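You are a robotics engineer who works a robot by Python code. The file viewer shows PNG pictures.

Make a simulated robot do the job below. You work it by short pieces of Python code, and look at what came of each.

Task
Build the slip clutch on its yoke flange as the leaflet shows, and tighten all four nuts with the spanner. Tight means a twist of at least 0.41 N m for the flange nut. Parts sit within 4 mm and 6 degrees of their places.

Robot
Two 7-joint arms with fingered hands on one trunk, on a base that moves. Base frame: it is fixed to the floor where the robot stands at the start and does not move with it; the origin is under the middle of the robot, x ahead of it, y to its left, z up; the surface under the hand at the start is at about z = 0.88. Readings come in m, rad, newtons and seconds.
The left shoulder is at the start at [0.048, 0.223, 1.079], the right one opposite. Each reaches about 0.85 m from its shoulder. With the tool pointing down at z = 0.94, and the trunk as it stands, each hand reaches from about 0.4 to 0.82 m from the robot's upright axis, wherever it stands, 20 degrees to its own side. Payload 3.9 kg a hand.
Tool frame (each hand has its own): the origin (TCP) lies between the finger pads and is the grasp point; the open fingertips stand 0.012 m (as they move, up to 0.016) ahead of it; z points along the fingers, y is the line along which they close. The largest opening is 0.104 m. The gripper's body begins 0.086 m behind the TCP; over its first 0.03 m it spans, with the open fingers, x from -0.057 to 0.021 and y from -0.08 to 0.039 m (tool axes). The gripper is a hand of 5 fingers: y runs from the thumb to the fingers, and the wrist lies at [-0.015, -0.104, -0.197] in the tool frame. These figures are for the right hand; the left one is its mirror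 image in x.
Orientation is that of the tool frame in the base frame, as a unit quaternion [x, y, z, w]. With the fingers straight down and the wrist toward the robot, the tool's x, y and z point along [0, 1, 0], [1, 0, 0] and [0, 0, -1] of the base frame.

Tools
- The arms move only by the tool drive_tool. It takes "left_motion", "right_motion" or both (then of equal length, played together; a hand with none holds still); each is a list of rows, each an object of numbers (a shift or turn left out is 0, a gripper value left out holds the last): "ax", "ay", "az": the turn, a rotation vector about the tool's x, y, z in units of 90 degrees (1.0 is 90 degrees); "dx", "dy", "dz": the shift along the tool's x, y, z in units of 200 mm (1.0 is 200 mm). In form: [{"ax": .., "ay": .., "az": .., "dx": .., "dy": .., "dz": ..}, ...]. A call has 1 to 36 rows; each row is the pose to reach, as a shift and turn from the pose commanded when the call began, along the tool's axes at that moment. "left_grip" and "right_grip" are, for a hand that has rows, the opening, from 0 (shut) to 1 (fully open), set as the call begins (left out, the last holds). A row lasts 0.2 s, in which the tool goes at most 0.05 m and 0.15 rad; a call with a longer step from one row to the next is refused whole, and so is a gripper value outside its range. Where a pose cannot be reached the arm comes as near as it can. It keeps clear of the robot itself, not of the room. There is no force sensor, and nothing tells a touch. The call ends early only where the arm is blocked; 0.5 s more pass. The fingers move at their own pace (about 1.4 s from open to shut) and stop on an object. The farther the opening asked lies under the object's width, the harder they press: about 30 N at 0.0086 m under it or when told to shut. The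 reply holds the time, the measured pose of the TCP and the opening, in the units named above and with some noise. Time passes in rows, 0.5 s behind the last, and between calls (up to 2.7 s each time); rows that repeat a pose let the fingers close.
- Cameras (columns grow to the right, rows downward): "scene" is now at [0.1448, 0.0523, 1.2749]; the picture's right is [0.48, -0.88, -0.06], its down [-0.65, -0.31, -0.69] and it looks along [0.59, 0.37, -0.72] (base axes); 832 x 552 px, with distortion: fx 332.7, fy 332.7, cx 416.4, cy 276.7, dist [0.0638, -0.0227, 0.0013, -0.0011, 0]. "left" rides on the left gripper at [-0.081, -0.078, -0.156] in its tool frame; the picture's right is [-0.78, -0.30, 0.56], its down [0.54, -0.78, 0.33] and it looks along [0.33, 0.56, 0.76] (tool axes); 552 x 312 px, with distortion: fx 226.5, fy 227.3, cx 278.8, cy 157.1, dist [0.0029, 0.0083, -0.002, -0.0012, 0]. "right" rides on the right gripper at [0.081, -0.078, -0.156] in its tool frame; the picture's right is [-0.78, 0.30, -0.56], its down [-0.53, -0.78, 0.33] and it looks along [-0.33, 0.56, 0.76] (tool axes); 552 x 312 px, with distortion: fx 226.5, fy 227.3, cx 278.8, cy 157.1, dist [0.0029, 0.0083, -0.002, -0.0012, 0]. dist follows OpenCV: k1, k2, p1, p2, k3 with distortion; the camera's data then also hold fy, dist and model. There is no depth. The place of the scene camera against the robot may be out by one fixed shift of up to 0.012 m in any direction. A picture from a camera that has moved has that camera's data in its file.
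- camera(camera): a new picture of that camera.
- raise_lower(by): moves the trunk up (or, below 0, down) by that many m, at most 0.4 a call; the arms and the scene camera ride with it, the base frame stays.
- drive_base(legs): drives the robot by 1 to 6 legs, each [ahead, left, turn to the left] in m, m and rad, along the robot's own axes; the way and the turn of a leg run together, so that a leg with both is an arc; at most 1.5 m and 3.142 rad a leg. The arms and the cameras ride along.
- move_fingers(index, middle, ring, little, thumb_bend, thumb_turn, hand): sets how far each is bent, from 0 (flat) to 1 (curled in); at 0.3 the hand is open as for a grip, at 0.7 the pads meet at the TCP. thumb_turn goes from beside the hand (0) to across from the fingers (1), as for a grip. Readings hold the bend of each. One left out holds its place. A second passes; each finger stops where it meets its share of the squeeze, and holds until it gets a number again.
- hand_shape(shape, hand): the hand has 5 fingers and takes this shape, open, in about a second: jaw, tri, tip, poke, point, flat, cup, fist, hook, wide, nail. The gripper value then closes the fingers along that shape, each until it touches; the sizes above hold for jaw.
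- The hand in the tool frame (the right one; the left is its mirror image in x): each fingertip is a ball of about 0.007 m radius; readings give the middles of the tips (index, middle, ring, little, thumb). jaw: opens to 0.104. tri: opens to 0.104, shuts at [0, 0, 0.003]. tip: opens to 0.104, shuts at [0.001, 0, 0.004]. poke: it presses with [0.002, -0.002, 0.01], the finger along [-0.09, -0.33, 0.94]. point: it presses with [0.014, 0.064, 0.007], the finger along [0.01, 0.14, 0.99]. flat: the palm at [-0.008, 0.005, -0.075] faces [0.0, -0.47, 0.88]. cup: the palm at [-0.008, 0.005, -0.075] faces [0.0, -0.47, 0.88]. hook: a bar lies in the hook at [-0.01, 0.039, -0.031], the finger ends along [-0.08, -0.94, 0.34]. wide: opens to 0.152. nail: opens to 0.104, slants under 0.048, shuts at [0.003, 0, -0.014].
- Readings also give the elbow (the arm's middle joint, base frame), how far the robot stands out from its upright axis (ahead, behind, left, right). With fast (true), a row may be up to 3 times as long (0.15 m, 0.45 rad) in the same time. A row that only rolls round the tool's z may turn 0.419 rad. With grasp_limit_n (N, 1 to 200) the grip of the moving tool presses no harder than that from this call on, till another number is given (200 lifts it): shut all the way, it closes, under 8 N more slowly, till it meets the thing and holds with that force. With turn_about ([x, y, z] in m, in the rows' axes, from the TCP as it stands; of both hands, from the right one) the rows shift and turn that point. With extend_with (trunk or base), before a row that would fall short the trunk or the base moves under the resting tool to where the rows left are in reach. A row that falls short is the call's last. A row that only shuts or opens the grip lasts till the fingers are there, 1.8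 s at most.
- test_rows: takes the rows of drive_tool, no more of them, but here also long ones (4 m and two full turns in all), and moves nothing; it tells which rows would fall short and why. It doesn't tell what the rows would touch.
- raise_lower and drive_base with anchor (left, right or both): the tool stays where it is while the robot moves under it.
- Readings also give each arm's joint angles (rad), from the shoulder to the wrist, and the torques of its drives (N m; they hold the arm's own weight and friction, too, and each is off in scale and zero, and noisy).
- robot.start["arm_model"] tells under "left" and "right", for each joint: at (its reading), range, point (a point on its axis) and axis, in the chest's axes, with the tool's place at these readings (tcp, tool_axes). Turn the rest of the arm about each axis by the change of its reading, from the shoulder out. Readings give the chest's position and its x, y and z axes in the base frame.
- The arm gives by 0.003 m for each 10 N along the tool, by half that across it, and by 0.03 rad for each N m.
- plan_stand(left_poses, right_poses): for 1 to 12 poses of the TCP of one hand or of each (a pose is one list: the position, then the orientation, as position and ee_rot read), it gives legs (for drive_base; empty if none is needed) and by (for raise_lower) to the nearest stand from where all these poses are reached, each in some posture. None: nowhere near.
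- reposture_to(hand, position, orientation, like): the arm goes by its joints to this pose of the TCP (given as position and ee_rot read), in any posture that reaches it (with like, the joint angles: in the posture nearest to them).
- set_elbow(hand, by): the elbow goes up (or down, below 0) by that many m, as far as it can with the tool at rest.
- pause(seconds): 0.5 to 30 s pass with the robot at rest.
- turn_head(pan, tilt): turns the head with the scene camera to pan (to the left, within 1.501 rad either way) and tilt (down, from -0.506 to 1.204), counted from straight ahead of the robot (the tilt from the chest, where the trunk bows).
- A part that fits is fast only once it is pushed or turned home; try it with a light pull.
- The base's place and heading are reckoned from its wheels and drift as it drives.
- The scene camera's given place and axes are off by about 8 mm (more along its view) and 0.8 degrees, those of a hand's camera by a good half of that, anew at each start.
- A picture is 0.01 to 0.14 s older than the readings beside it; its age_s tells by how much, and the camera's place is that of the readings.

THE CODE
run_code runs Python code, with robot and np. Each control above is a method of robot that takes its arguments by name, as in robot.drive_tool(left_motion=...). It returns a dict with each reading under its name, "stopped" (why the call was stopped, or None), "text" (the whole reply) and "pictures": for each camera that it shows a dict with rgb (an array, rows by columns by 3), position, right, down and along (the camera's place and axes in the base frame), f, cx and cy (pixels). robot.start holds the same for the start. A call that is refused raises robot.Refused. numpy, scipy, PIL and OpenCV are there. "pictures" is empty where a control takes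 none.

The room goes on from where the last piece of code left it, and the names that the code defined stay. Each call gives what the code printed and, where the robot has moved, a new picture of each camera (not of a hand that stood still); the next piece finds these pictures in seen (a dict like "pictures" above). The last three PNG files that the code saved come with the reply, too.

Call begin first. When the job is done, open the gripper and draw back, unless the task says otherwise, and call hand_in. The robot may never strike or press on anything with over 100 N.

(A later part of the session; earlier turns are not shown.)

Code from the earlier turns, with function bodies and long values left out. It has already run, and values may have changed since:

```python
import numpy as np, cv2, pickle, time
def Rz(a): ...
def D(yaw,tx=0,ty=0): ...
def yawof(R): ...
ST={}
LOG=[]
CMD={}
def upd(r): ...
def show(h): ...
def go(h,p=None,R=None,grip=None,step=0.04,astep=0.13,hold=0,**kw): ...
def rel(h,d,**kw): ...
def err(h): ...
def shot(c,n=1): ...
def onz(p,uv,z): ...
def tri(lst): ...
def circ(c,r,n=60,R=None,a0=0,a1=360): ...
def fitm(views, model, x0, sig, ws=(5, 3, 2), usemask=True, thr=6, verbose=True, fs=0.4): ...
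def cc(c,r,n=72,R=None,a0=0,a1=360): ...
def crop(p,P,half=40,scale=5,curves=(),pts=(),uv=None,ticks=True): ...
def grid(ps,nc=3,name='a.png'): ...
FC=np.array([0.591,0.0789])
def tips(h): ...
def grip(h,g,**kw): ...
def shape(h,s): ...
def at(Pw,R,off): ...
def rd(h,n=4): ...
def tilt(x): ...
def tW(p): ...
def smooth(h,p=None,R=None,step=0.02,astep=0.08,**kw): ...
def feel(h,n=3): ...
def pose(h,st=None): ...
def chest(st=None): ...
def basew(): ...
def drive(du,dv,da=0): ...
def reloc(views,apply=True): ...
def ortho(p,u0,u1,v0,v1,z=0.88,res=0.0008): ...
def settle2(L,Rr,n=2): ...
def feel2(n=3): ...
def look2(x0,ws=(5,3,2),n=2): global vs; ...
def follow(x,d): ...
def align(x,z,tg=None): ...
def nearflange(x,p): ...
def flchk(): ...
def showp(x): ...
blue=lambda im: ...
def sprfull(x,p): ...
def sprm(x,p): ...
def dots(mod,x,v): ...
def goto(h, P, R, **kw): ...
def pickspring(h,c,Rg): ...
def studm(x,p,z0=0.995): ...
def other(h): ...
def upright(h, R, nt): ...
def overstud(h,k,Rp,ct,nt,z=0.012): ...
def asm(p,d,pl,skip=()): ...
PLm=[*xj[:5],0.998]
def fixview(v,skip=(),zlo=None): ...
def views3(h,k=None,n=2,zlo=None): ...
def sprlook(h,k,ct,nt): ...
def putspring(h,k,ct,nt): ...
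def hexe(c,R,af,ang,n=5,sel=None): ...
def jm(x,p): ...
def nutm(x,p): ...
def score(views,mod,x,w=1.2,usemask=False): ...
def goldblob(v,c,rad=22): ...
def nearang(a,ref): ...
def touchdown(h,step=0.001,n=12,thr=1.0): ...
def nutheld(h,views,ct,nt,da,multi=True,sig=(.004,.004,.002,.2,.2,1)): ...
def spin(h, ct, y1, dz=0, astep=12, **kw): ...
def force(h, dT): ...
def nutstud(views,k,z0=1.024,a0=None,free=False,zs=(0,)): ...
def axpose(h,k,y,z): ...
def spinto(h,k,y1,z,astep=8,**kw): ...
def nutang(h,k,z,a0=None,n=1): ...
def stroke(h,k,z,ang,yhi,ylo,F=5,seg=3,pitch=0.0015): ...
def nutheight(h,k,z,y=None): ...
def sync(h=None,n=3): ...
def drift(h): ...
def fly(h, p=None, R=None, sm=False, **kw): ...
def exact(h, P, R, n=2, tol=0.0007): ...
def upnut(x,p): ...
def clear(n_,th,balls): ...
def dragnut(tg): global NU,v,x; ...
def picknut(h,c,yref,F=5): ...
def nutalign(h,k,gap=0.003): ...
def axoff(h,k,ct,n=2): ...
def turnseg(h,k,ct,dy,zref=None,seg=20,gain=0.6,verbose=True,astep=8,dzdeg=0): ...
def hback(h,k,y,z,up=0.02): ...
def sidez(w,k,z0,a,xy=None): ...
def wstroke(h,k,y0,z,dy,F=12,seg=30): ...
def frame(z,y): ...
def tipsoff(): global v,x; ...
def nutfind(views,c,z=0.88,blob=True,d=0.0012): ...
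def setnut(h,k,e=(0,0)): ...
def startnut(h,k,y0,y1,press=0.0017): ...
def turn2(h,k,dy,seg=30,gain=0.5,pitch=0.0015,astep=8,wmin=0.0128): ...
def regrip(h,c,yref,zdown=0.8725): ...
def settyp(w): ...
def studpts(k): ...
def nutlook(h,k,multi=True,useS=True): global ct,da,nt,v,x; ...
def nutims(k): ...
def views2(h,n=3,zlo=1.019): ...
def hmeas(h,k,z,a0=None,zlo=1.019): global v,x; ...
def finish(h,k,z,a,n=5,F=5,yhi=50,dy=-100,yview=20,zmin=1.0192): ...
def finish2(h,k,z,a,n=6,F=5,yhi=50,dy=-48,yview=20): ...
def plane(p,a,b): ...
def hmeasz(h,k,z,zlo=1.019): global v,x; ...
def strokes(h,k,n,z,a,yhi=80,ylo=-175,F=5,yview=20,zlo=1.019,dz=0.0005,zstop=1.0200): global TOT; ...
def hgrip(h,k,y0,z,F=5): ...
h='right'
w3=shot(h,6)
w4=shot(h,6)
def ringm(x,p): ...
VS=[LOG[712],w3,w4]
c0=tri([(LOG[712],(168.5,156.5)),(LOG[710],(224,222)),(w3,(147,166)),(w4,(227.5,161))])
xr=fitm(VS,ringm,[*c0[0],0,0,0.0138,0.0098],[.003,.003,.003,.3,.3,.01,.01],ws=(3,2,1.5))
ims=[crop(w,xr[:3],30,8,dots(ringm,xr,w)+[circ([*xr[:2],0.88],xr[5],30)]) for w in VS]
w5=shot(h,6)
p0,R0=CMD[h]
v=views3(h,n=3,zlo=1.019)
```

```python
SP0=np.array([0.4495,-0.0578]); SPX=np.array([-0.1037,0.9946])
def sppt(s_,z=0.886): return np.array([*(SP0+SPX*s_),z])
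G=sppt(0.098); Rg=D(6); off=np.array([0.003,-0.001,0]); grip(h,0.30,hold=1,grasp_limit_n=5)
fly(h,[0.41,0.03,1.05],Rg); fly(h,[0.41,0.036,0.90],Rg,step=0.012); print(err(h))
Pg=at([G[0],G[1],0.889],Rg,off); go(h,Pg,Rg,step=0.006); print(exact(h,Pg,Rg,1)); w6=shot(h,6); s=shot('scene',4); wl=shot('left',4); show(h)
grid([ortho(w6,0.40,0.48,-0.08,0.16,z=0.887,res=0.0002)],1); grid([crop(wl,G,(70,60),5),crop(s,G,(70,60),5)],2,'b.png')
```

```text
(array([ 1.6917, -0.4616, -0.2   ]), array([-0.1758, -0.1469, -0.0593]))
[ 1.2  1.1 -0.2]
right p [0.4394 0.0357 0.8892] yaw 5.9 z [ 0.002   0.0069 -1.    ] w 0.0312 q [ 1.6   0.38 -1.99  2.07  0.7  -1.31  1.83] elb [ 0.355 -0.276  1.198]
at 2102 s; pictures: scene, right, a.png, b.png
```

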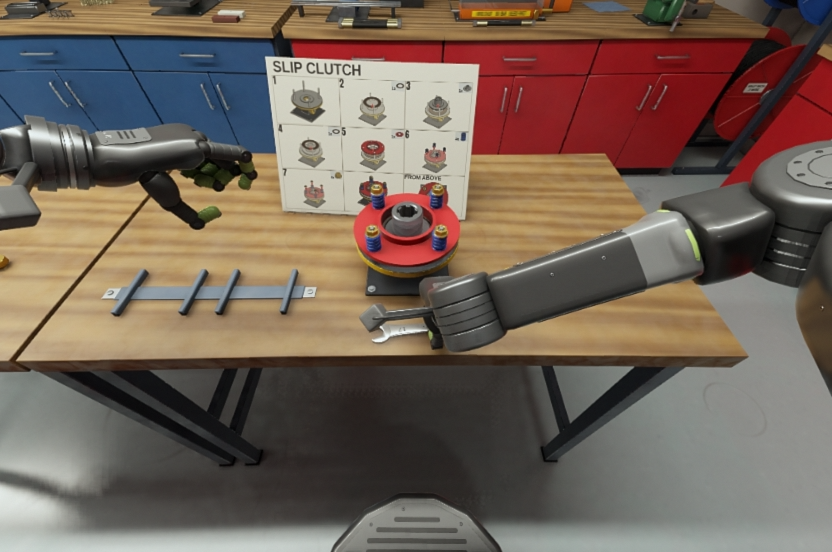

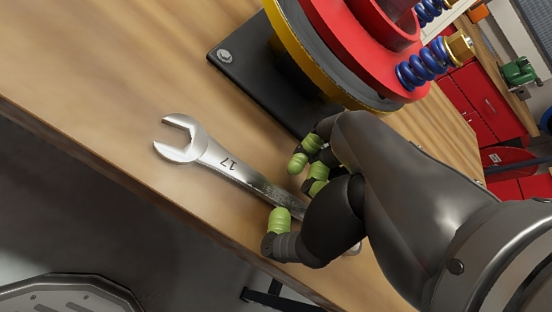

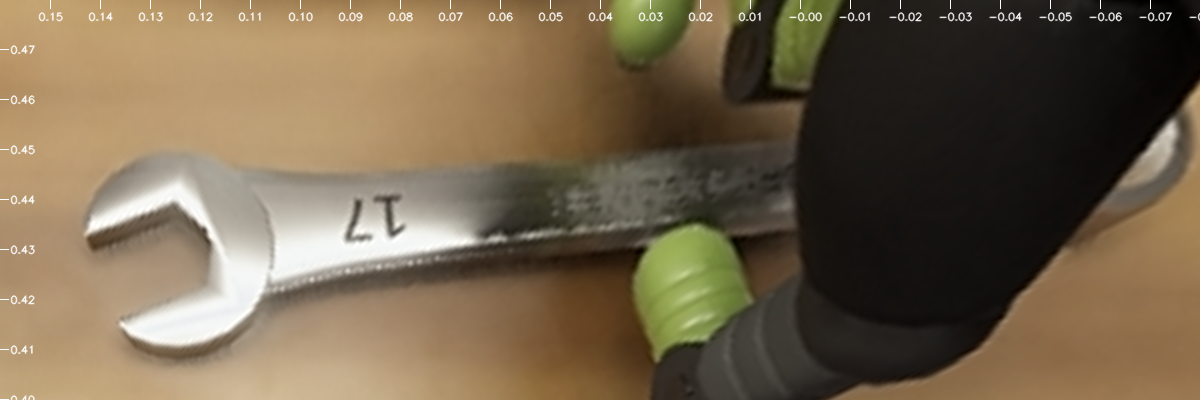

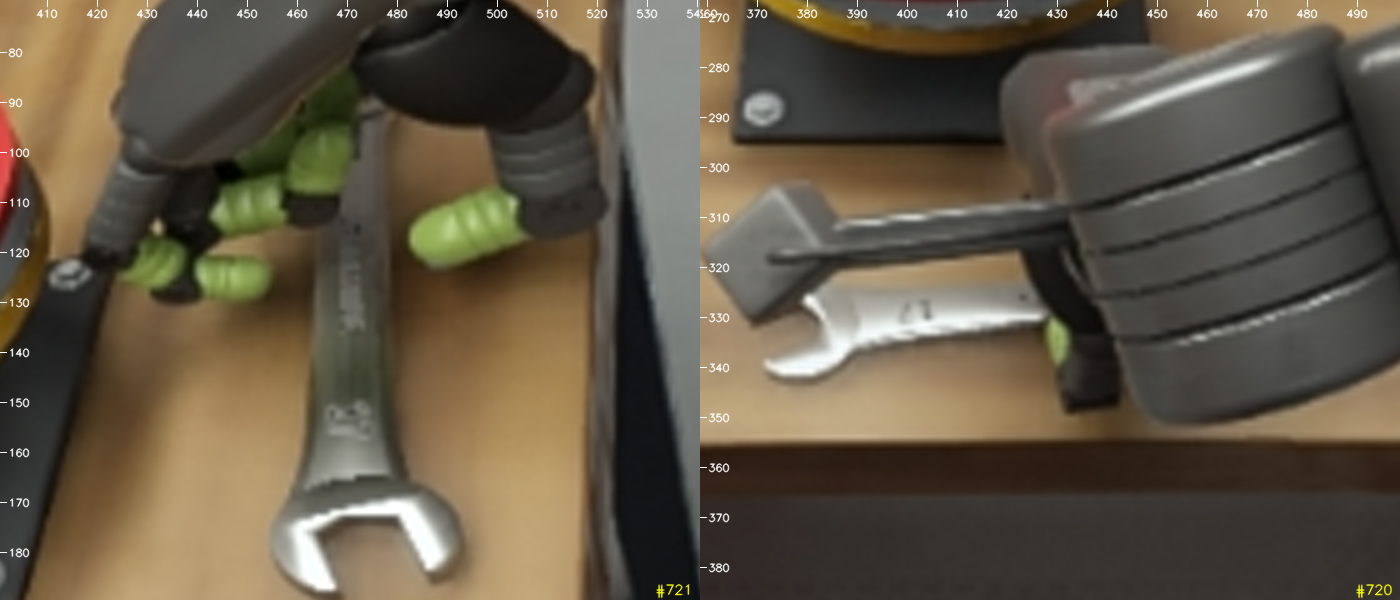

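```python
Pg=at([G[0]-0.0005,G[1],0.877],Rg,off); go(h,Pg,Rg,step=0.004); print(exact(h,Pg,Rg,2))
for i in range(12):
    rel(h,[0,0,-0.001]); P,T=feel(h,2)
    if P[2]<0.8715 or err(h)[0][2]>3.2: break
print('down',P,err(h)[0])
grip(h,0.0,grasp_limit_n=5,hold=3); print(ST['right_width'],(tips(h)[[0,4]]*1000).round(1).tolist()); a1=shot(h,3); l1=shot('left',3)
grip(h,0.0,grasp_limit_n=15,hold=3); print(ST['right_width'],(tips(h)[[0,4]]*1000).round(1).tolist()); a2=shot(h,3); l2=shot('left',3)
grid([crop(a1,None,(60,45),5,uv=(260,185)),crop(l1,G,(60,45),5),crop(a2,None,(60,45),5,uv=(260,185)),crop(l2,G,(60,45),5)],2)
```

```text
[-0.5  0.3  1.2]
down [0.4401 0.0382 0.8738] [-0.5408  1.7198  4.    ]
0.0142 [[3.0, 14.0, -13.5], [2.2, -15.8, -15.1]]
0.0117 [[2.9, 12.2, -14.8], [2.2, -13.7, -15.5]]
at 2110 s; pictures: scene, right, a.png
```

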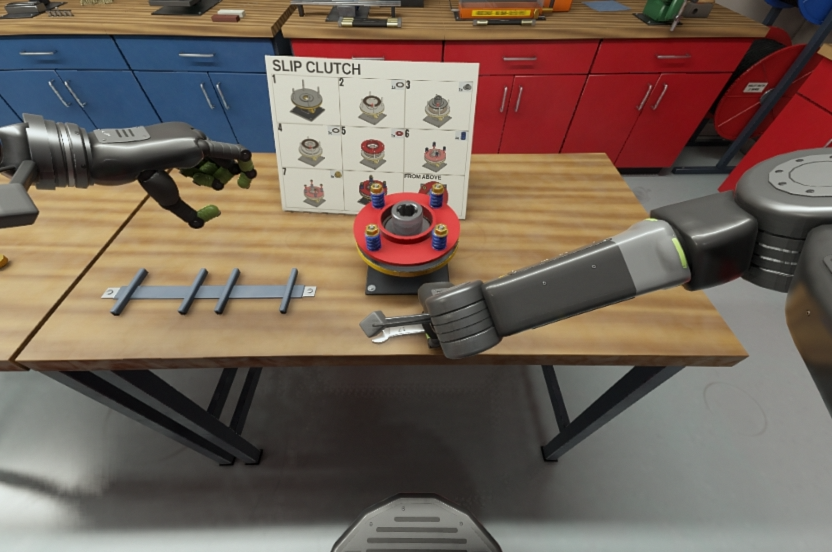

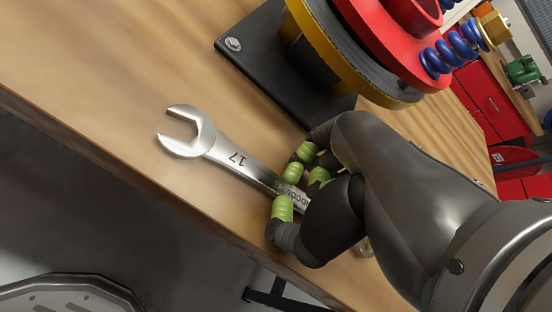

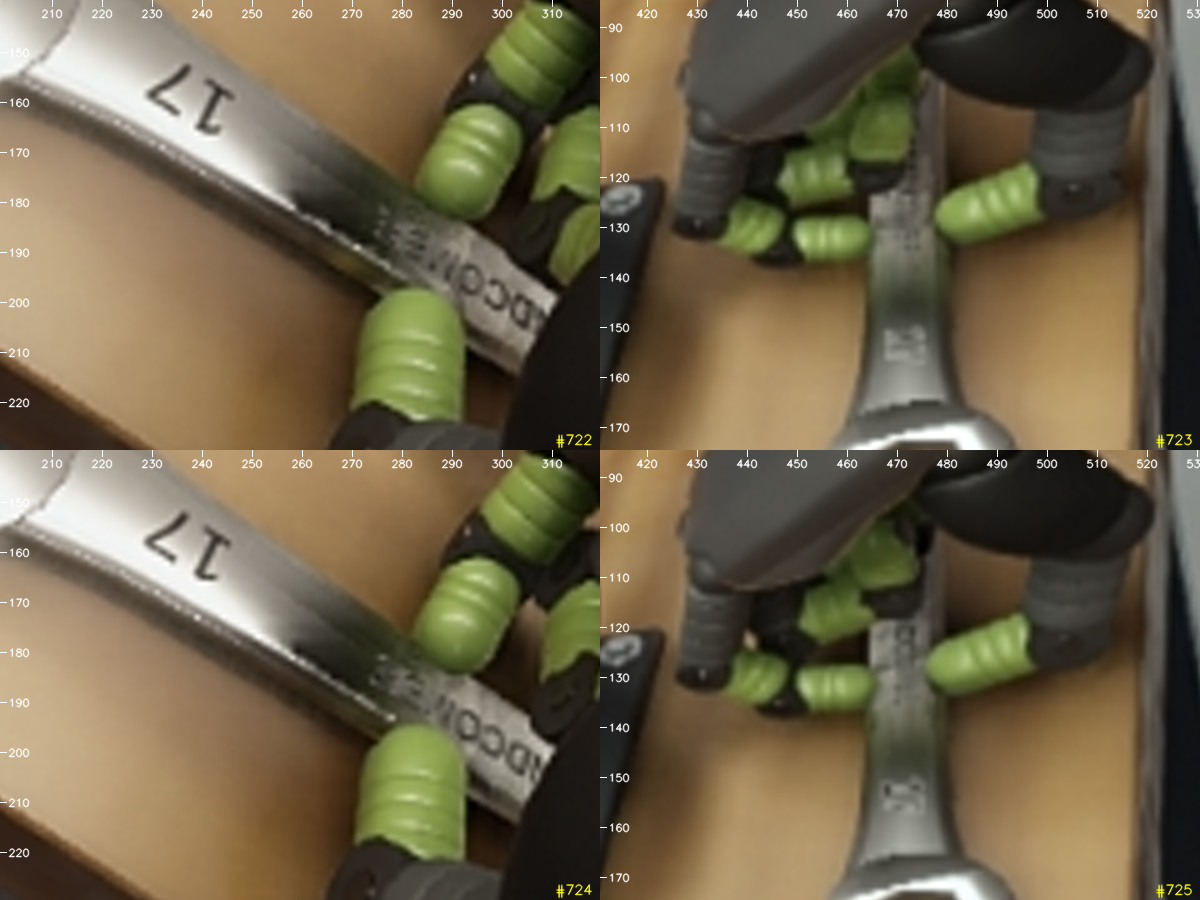

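```python
ims=[]; 
for d in(0.008,0.006):
    rel(h,[0,0,d],step=0.004); a1=shot(h,3); l1=shot('left',3); print(pose(h)[0],ST['right_width'],(tips(h)[[0,4]]*1000).round(1).tolist()); ims+=[crop(a1,None,(120,85),2.5,uv=(260,180)),crop(l1,G,(84,60),3.55)]
grid([crop(a2,None,(120,85),2.5,uv=(260,180)),crop(l2,G,(84,60),3.55)]+ims,2)
```

```text
[0.4399 0.0365 0.8779] 0.0102 [[3.1, 12.3, -13.1], [3.1, -15.5, -13.7]]
[0.4398 0.0377 0.8858] 0.0102 [[3.1, 12.3, -13.1], [3.1, -15.5, -13.7]]
at 2112 s; pictures: scene, right, a.png
```

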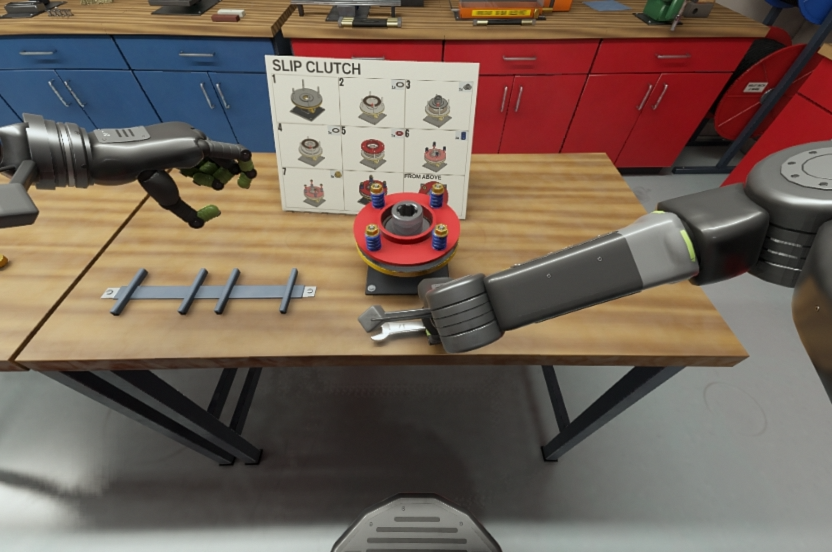

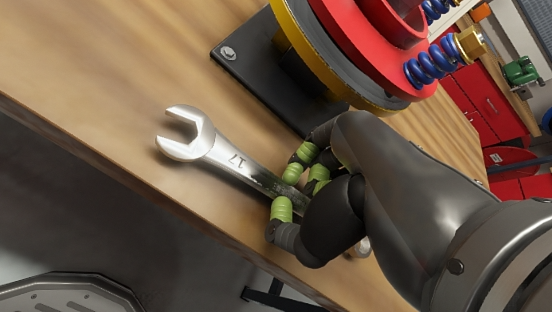

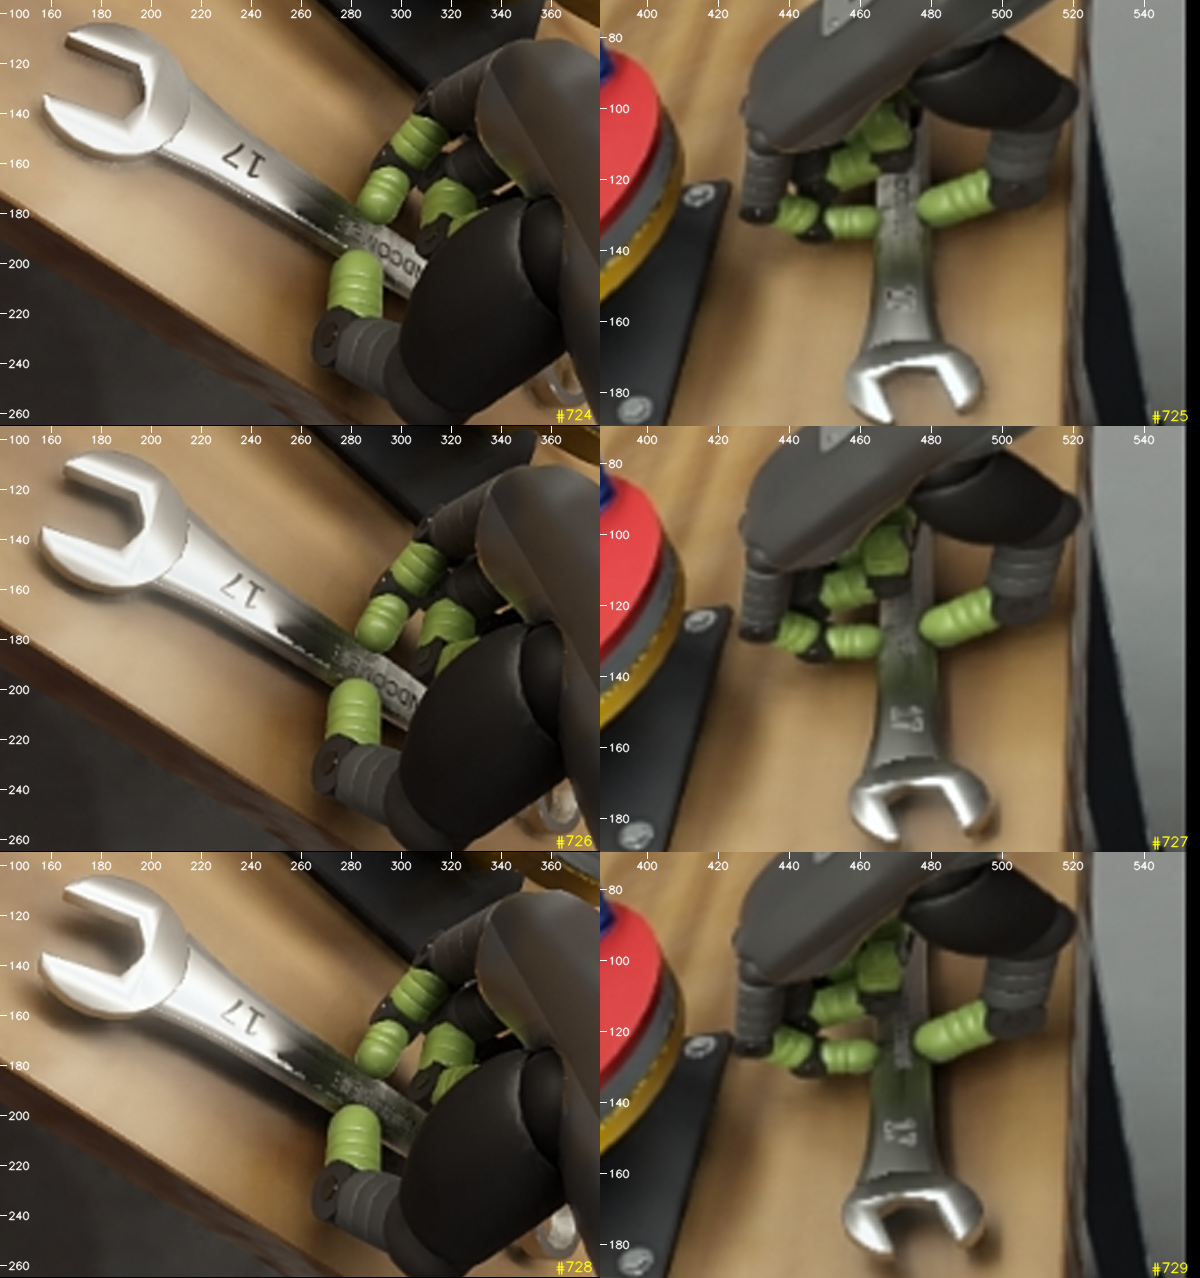

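```python
def seg(a,b,n=8):
    P=np.array(a,float)+np.linspace(0,1,n)[:,None]*(np.array(b,float)-np.array(a,float)); d=(P[-1]-P[0]); return P,P+d/np.linalg.norm(d)*1e-4
def jawcurves(c,R,Rh,a,xt,xa,th=None,p=None):
    # c: centre of the head's top face; R: x along the jaw's opening, z up
    f=lambda P:np.array(P)@R.T+c; out=[]; xe=np.sqrt(Rh*Rh-a*a); a0=np.degrees(np.arcsin(a/Rh))
    for sg in(1,-1):
        out.append(tuple(f(q) for q in seg([xt+0.0015,sg*a,0],[xe-0.002,sg*a,0],10)))
        out.append(tuple(f(q) for q in seg([xt-0.0008,sg*(a-0.0015),0],[xa+0.0003,sg*0.002,0],4)))
    out.append(cc(c,Rh,18,R,a0+6,125)); out.append(cc(c,Rh,18,R,-135,-a0-6))
    return out
def jm0(x,p): return jawcurves(x[:3],Rz(x[3]*100),*x[4:8])
w=LOG[724]; x0=[0.4290,0.1245,0.8875,1.10,0.0193,0.0093,-0.003,-0.008]
xj=fitm([w],jm0,x0,[.003,.003,1e-6,.1,.003,.002,.003,.003],ws=(4,3,2,1.5),usemask=False)
bot=lambda x,z:[np.vstack([c[0] for c in jm0(np.r_[x[:2],z,x[3:]],None)])]
grid([crop(w,xj[:3],38,9,dots(jm0,xj,w)+bot(xj,0.88)),crop(LOG[725],xj[:3],27,12.6,dots(jm0,xj,w)+bot(xj,0.88))],2)
```

```text
fit [ 0.4283  0.1249  0.8875  1.135   0.0195  0.0094 -0.0029 -0.007 ] n 62 med 0.11 in 0.94
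at 2112 s; pictures: a.png
```

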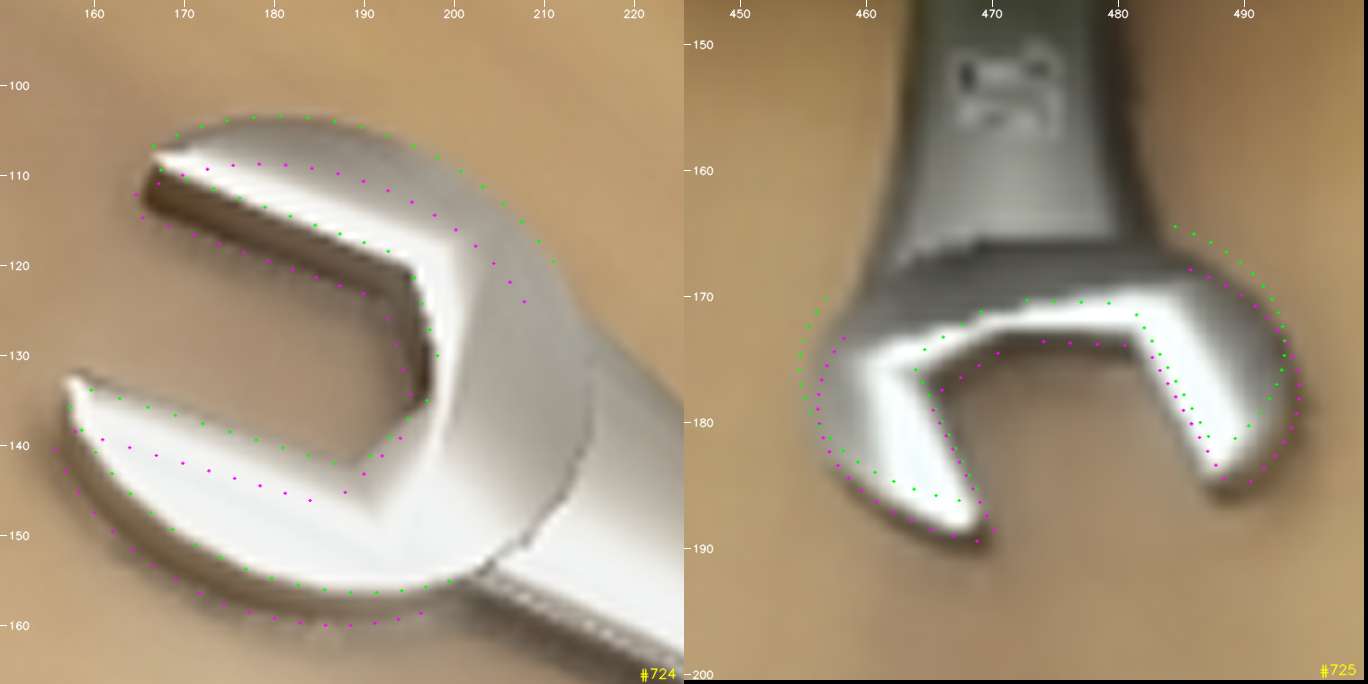

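```python
JP=dict(Rh=0.01945,a=0.0094,xt=-0.0029,xa=-0.007,th=0.007)
def Rj(x): return tilt(x[4:6])@Rz(x[3]*100)
def jm(x,p): return jawcurves(x[:3],Rj(x),JP['Rh'],JP['a'],JP['xt'],JP['xa'])
w=LOG[724]; xj=fitm([w],jm,[0.4283,0.1249,0.887,1.135,0,0],[.003,.003,1e-6,.1,1e-6,1e-6],ws=(2,1.5),usemask=False)
CJ=w['tR'].T@(xj[:3]-w['tp']); RJ=w['tR'].T@Rj(xj); print(CJ*1000,RJ)
def jawx(w,CJ,RJ):
    c=w['tp']+w['tR']@CJ; R=w['tR']@RJ; n=R[:,2]; t=np.array([-n[1],n[0]]); R2=tilt(t).T@R
    return np.r_[c,np.degrees(np.arctan2(R2[1,0],R2[0,0]))/100,t]
def jawfit(views,sig=(.003,.003,.002,.05,.03,.03),ws=(4,3,2,1.5),store=True):
    global CJ,RJ
    w=views[0]; x=fitm(views,jm,jawx(w,CJ,RJ),sig,ws=ws,usemask=False,verbose=False); c=w['tR'].T@(x[:3]-w['tp']); R=w['tR'].T@Rj(x)
    print('jaw',x.round(4),'tool',(c*1000).round(1),'az-yaw %.1f'%((x[3]*100-yawof(w['tR']))%360),'n',R[:2,2].round(3),'sc %.0f'%score(views,jm,x))
    if store: CJ,RJ=c,R
    return x
smooth(h,[0.415,0.035,0.90],step=0.006); smooth(h,[0.415,0.03,1.06],step=0.015); smooth(h,[0.47,-0.08,1.07],D(10),step=0.015); print(ST['right_width'])
w=shot(h,4); s=shot('scene',4); wl=shot('left',4); x=jawfit([w],store=False); x=jawfit([w,s,wl])
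grid([crop(w,x[:3],38,6,dots(jm,x,w)),crop(s,x[:3],28,8,dots(jm,x,s)),crop(wl,x[:3],28,8,dots(jm,x,wl))],3)
```

```text
fit [ 0.4285  0.1249  0.887   1.1327  0.     -0.    ] n 62 med 0.16 in 0.95
[ 87.5551  -2.5111 -12.7583] [[ 0.9538 -0.3005  0.0028]
 [-0.3005 -0.9538  0.0005]
 [ 0.0025 -0.0013 -1.    ]]
0.0078
jaw [0.4518 0.0066 1.0844 1.2322 0.0249 0.0982] tool [ 87.5  -3.  -13. ] az-yaw 113.4 n [-0.045  0.09 ] sc 20
jaw [0.4539 0.0019 1.0829 1.1416 0.0477 0.055 ] tool [ 82.5  -1.8 -11.5] az-yaw 104.3 n [-0.06   0.044] sc 39
at 2120 s; pictures: scene, right, a.png
```

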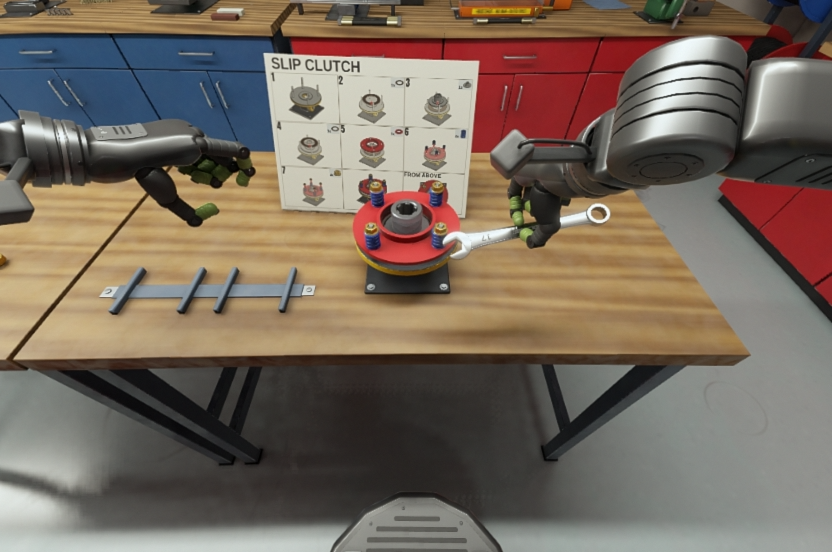

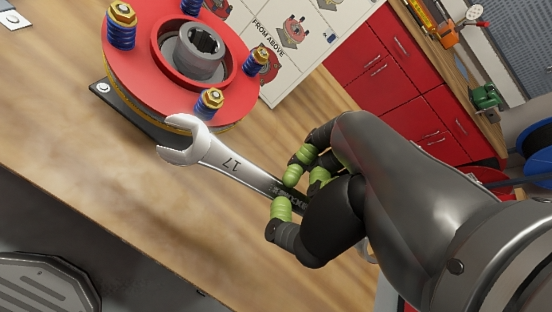

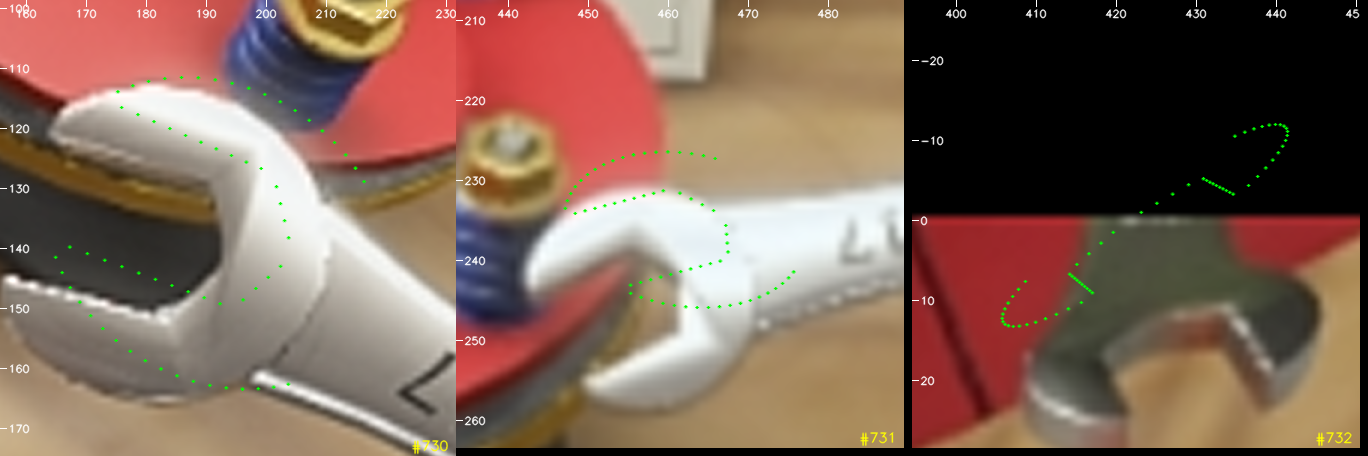

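```python
a0=LOG[730]; smooth(h,[0.49,-0.15,0.90],step=0.02); a1=shot(h,1); print(ST['right_width'],(tips(h)[[0,4]]*1000).round(1).tolist())
go(h,[0.49,-0.15,0.8755],step=0.005); a2=shot(h,1); print(pose(h)[0],ST['right_width'])
grip(h,0.30,hold=1); rel(h,[0,0,0.018],step=0.006); a3=shot(h,4)
grid([crop(w_,None,(130,85),2.5,uv=(260,180)) for w_ in(a0,a1,a2,a3)],2)
```

```text
0.0067 [[2.6, 10.5, -12.9], [3.2, -14.0, -14.1]]
[ 0.4889 -0.1499  0.8786] 0.0078
at 2128 s; pictures: scene, right, a.png
```

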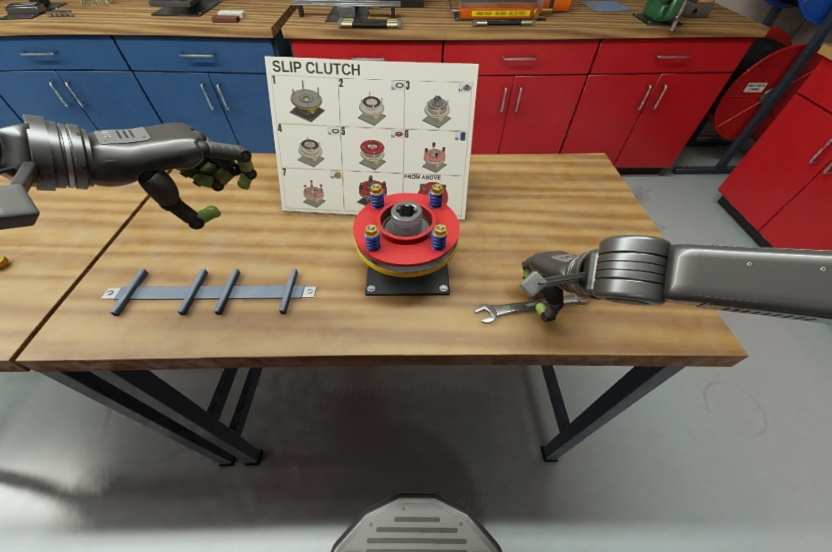

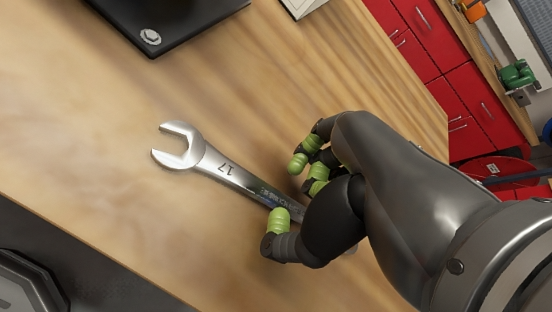

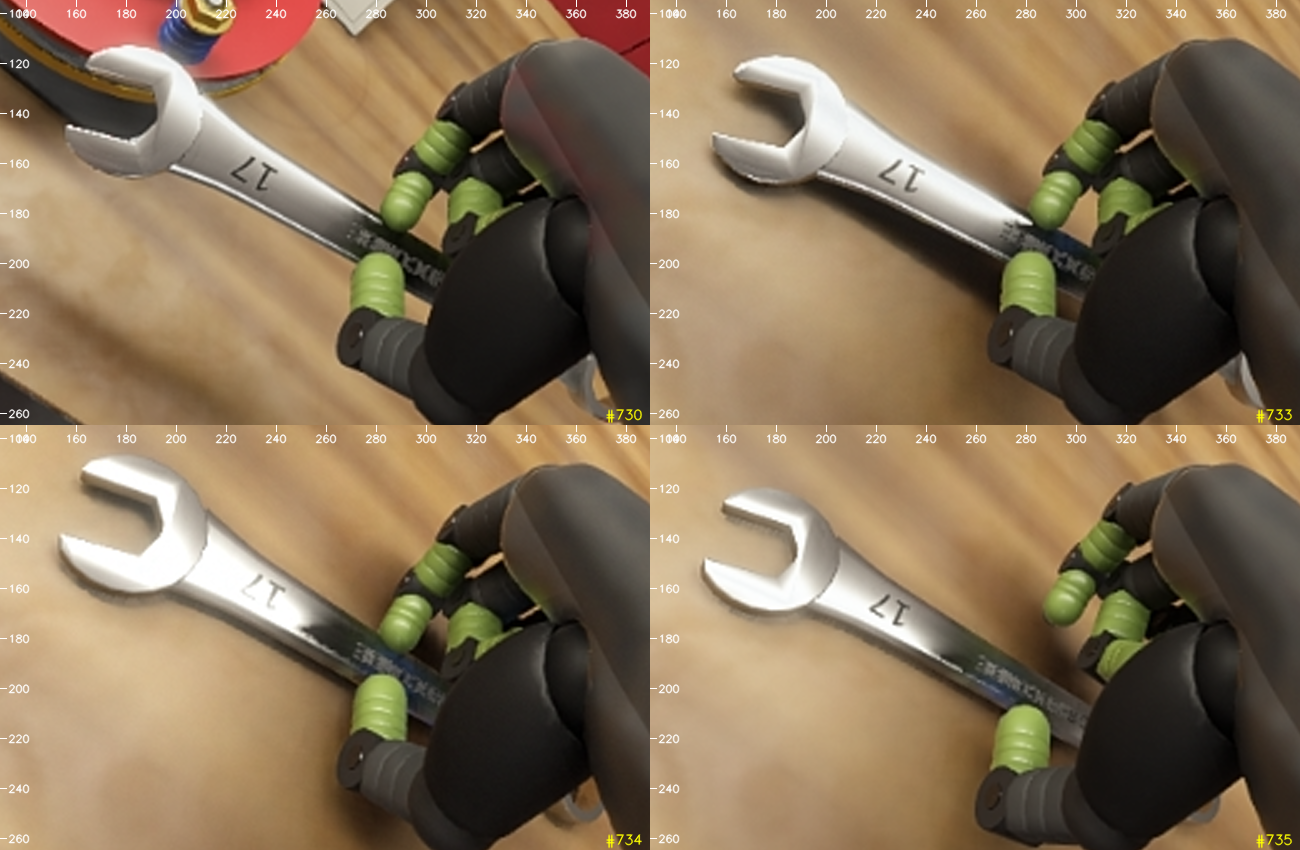

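```python
def spbench(w,c,az):
    best=None
    for dx,dy in((0,0),(.003,0),(-.003,0),(0,.003),(0,-.003)):
        x=fitm([w],jm,[c[0]+dx,c[1]+dy,0.887,az/100,0,0],[.01,.01,1e-6,.2,1e-6,1e-6],ws=(4,3,2,1.5),usemask=False,verbose=False); sc=score([w],jm,x)
        if best is None or sc>best[0]: best=(sc,x)
    print('spanner',best[1][:4],'sc %.0f'%best[0]); return best[1]
xs=spbench(a3,onz(a3,(181,144),0.887),117)
# handle direction from the first bench position: jaw azimuth minus handle azimuth
w=LOG[719]; x0=spbench(w,[0.429,0.125],113); hd=x0[:2]-SP0; print(np.degrees(np.arctan2(hd[1],hd[0])),np.linalg.norm(hd))
rel(h,[0,0,0.03],step=0.015); shape(h,'tri')
for g in(0.3,0.17,0.3):
    grip(h,g,hold=1,grasp_limit_n=10); T,w_,P,R=rd(h,3); print(g,w_,(T[[0,1,4]]*1000).round(1).tolist())
a4=shot(h,4); xs=spbench(a4,xs[:2],xs[3]*100); grid([ortho(a4,0.43,0.53,-0.27,-0.03,z=0.887,res=0.0002)])
```

```text
spanner [ 0.4708 -0.0612  0.887   1.1799] sc 47
spanner [0.4303 0.1247 0.887  1.1361] sc 51
95.99514746219833 0.1835276047707005
0.3 0.0315 [[9.3, 21.3, 4.5], [-9.8, 22.2, 3.5], [0.0, -23.4, 3.3]]
0.17 0.0193 [[9.7, 16.2, 3.6], [-9.6, 16.1, 4.3], [0.3, -16.2, 2.6]]
0.3 0.0319 [[9.4, 22.6, 4.0], [-8.2, 22.5, 4.0], [0.1, -23.5, 2.5]]
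spanner [ 0.4705 -0.0633  0.887   1.1825] sc 46
at 2134 s; pictures: scene, right, a.png
```

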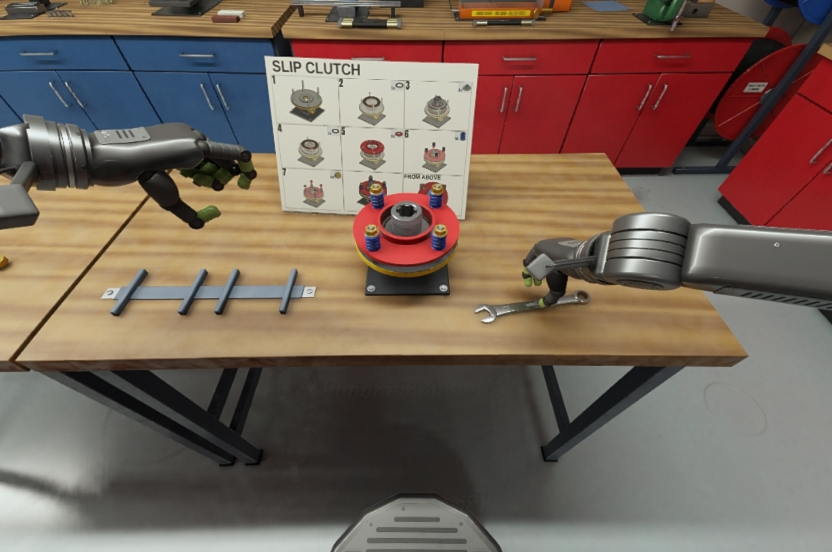

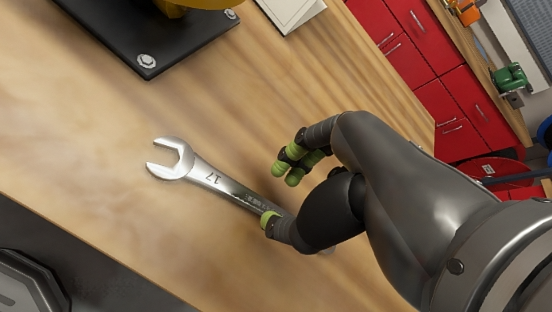

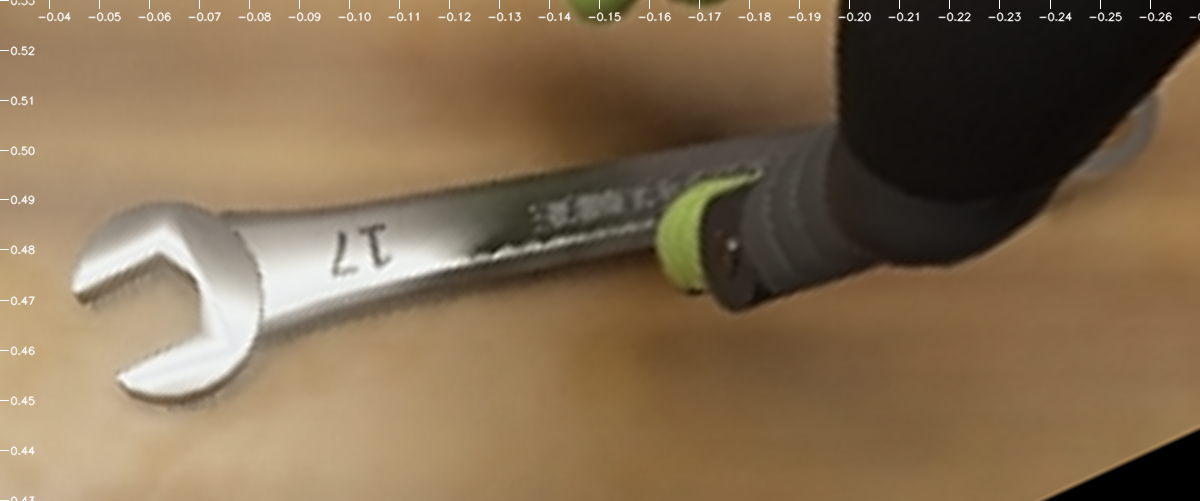

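```python
def sppick(h,G,yaw,F=10,g=0.27,press=3.0):
    Rg=D(yaw,-2); off=np.array([0,0,0.0035]); grip(h,g,grasp_limit_n=F)
    Pg=at([G[0],G[1],0.905],Rg,off); fly(h,Pg,Rg,step=0.012); Pg=at([G[0],G[1],0.892],Rg,off); go(h,Pg,Rg,step=0.005); print(exact(h,Pg,Rg,2))
    for i in range(14):
        rel(h,[0,0,-0.001]); P,T=feel(h,2)
        if P[2]<0.8865 or err(h)[0][2]>press: break
    w0=shot(h,2); print('down',P,err(h)[0],tW(w0)[[0,1,4],2])
    grip(h,0.0,grasp_limit_n=F,hold=2); w1=shot(h,2); print(ST[h+'_width'],(tips(h)[[0,1,4]]*1000).round(1).tolist())
    rel(h,[0,0,0.024],step=0.006); w2=shot(h,2); print(ST[h+'_width'],(tips(h)[[0,1,4]]*1000).round(1).tolist()); return [w0,w1,w2]
ws=sppick(h,[0.4875,-0.146],10.6)
upd(robot.pause(seconds=8)); ws.append(shot(h,2)); print(ST[h+'_width'],(tips(h)[[0,1,4]]*1000).round(1).tolist())
grid([crop(w_,None,(130,85),2.5,uv=(260,180)) for w_ in ws],2)
```

```text
[-0.4  0.3  0.5]
down [ 0.4868 -0.1451  0.893 ] [-0.9966  1.2275  3.    ] [0.8894 0.8894 0.8897]
0.0101 [[7.7, 11.8, 3.6], [-9.3, 11.9, 3.7], [-0.4, -14.8, 3.1]]
0.0 [[8.4, 4.0, 4.0], [-8.9, 3.8, 2.9], [0.1, -4.7, 3.7]]
0.0 [[8.9, 3.5, 3.8], [-8.9, 3.9, 4.0], [-0.1, -2.9, 2.1]]
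at 2151 s; pictures: scene, right, a.png
```

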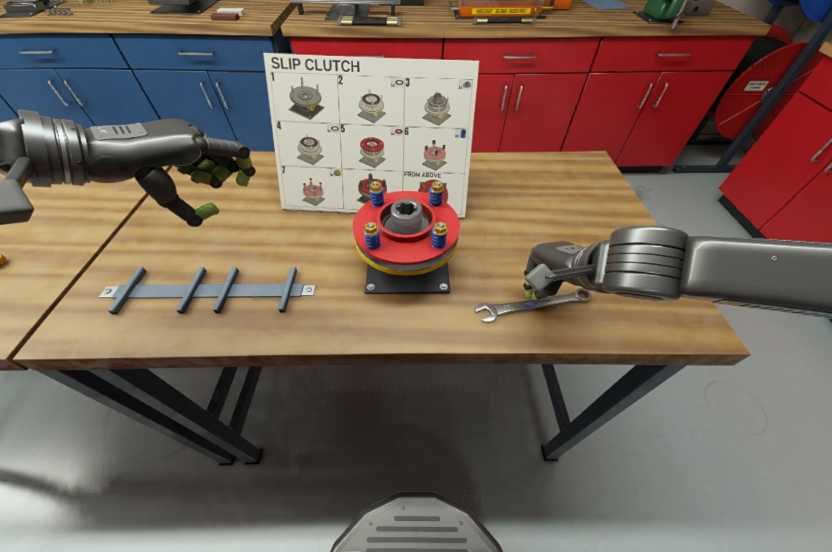

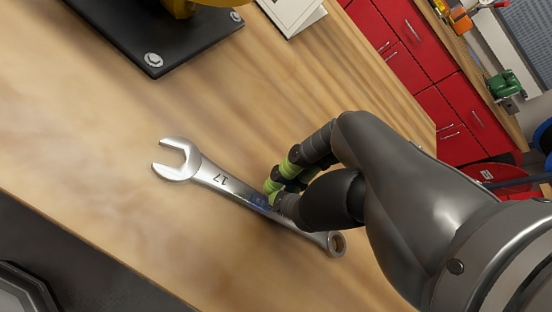

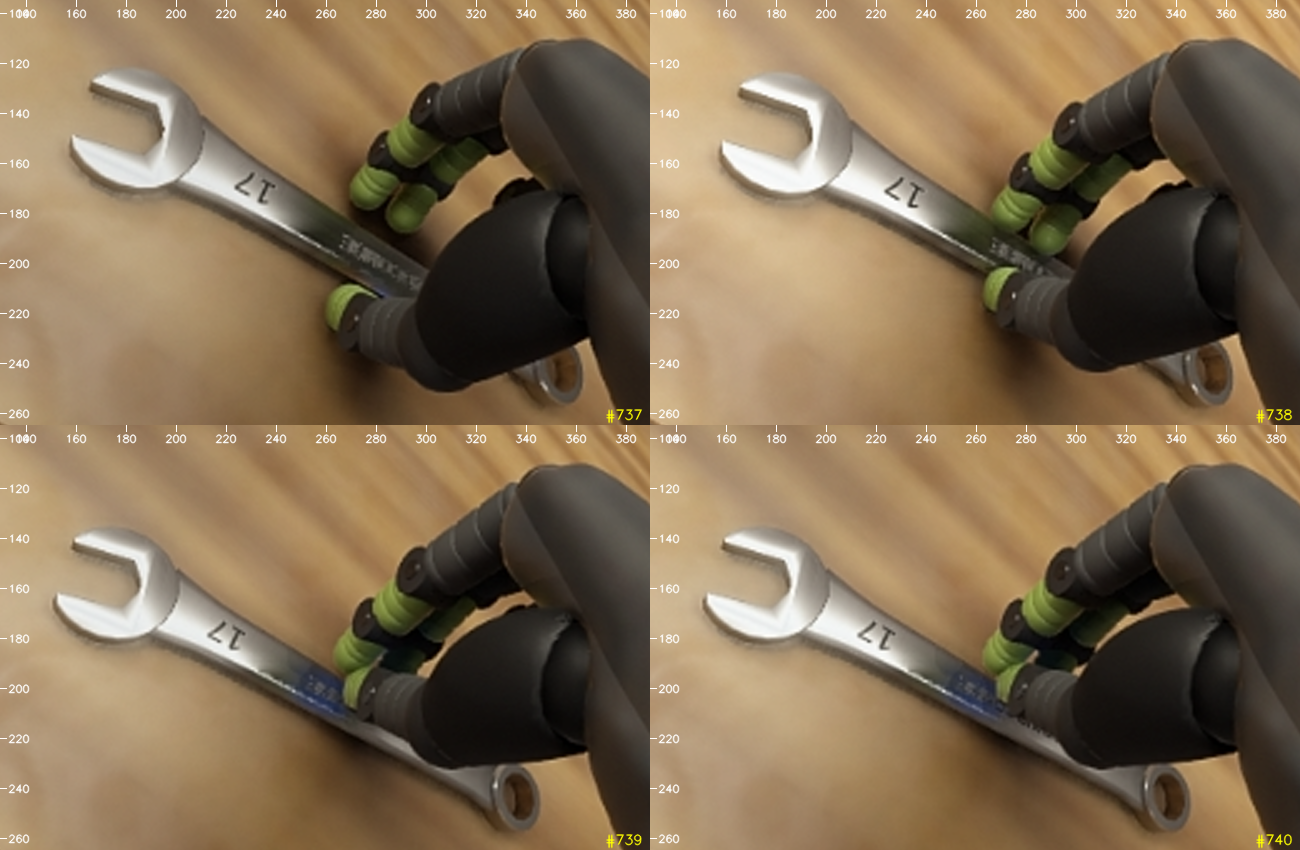

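```python
grip(h,0.3); rel(h,[0,0,0.02],step=0.01); shape(h,'nail'); grip(h,0.3,hold=1); fly(h,[0.49,-0.2,1.0],D(10))
fly('left',[0.56,0.42,1.05],D(0))
drive(0.0,0.13); upd(robot.turn_head(pan=0.05,tilt=0.85)); s=shot('scene',4); reloc([s,shot('right',2),shot('left',2)]); sync(); print(basew(),chest()[0])
fly('left',[0.56,0.50,0.98],D(0)); l1=shot('left',4); fly('left',[0.53,0.60,0.99],D(-60,-25)); l2=shot('left',4); s=shot('scene',4)
grid([ortho(p_,0.43,0.59,0.25,0.60,z=0.89,res=0.0004) for p_ in(l1,s,l2)],1)
```

```text
drive None [ 0.0341  0.1866 -0.0063]
reloc mm [ 0.6812 -1.2674] deg -0.026691132631352282 [178, 28, 25] 0.1935393222663606
[ 0.0348  0.1855 -0.0068] [0.0107 0.1858 1.2024]
at 2167 s; pictures: scene, right, left, a.png
```

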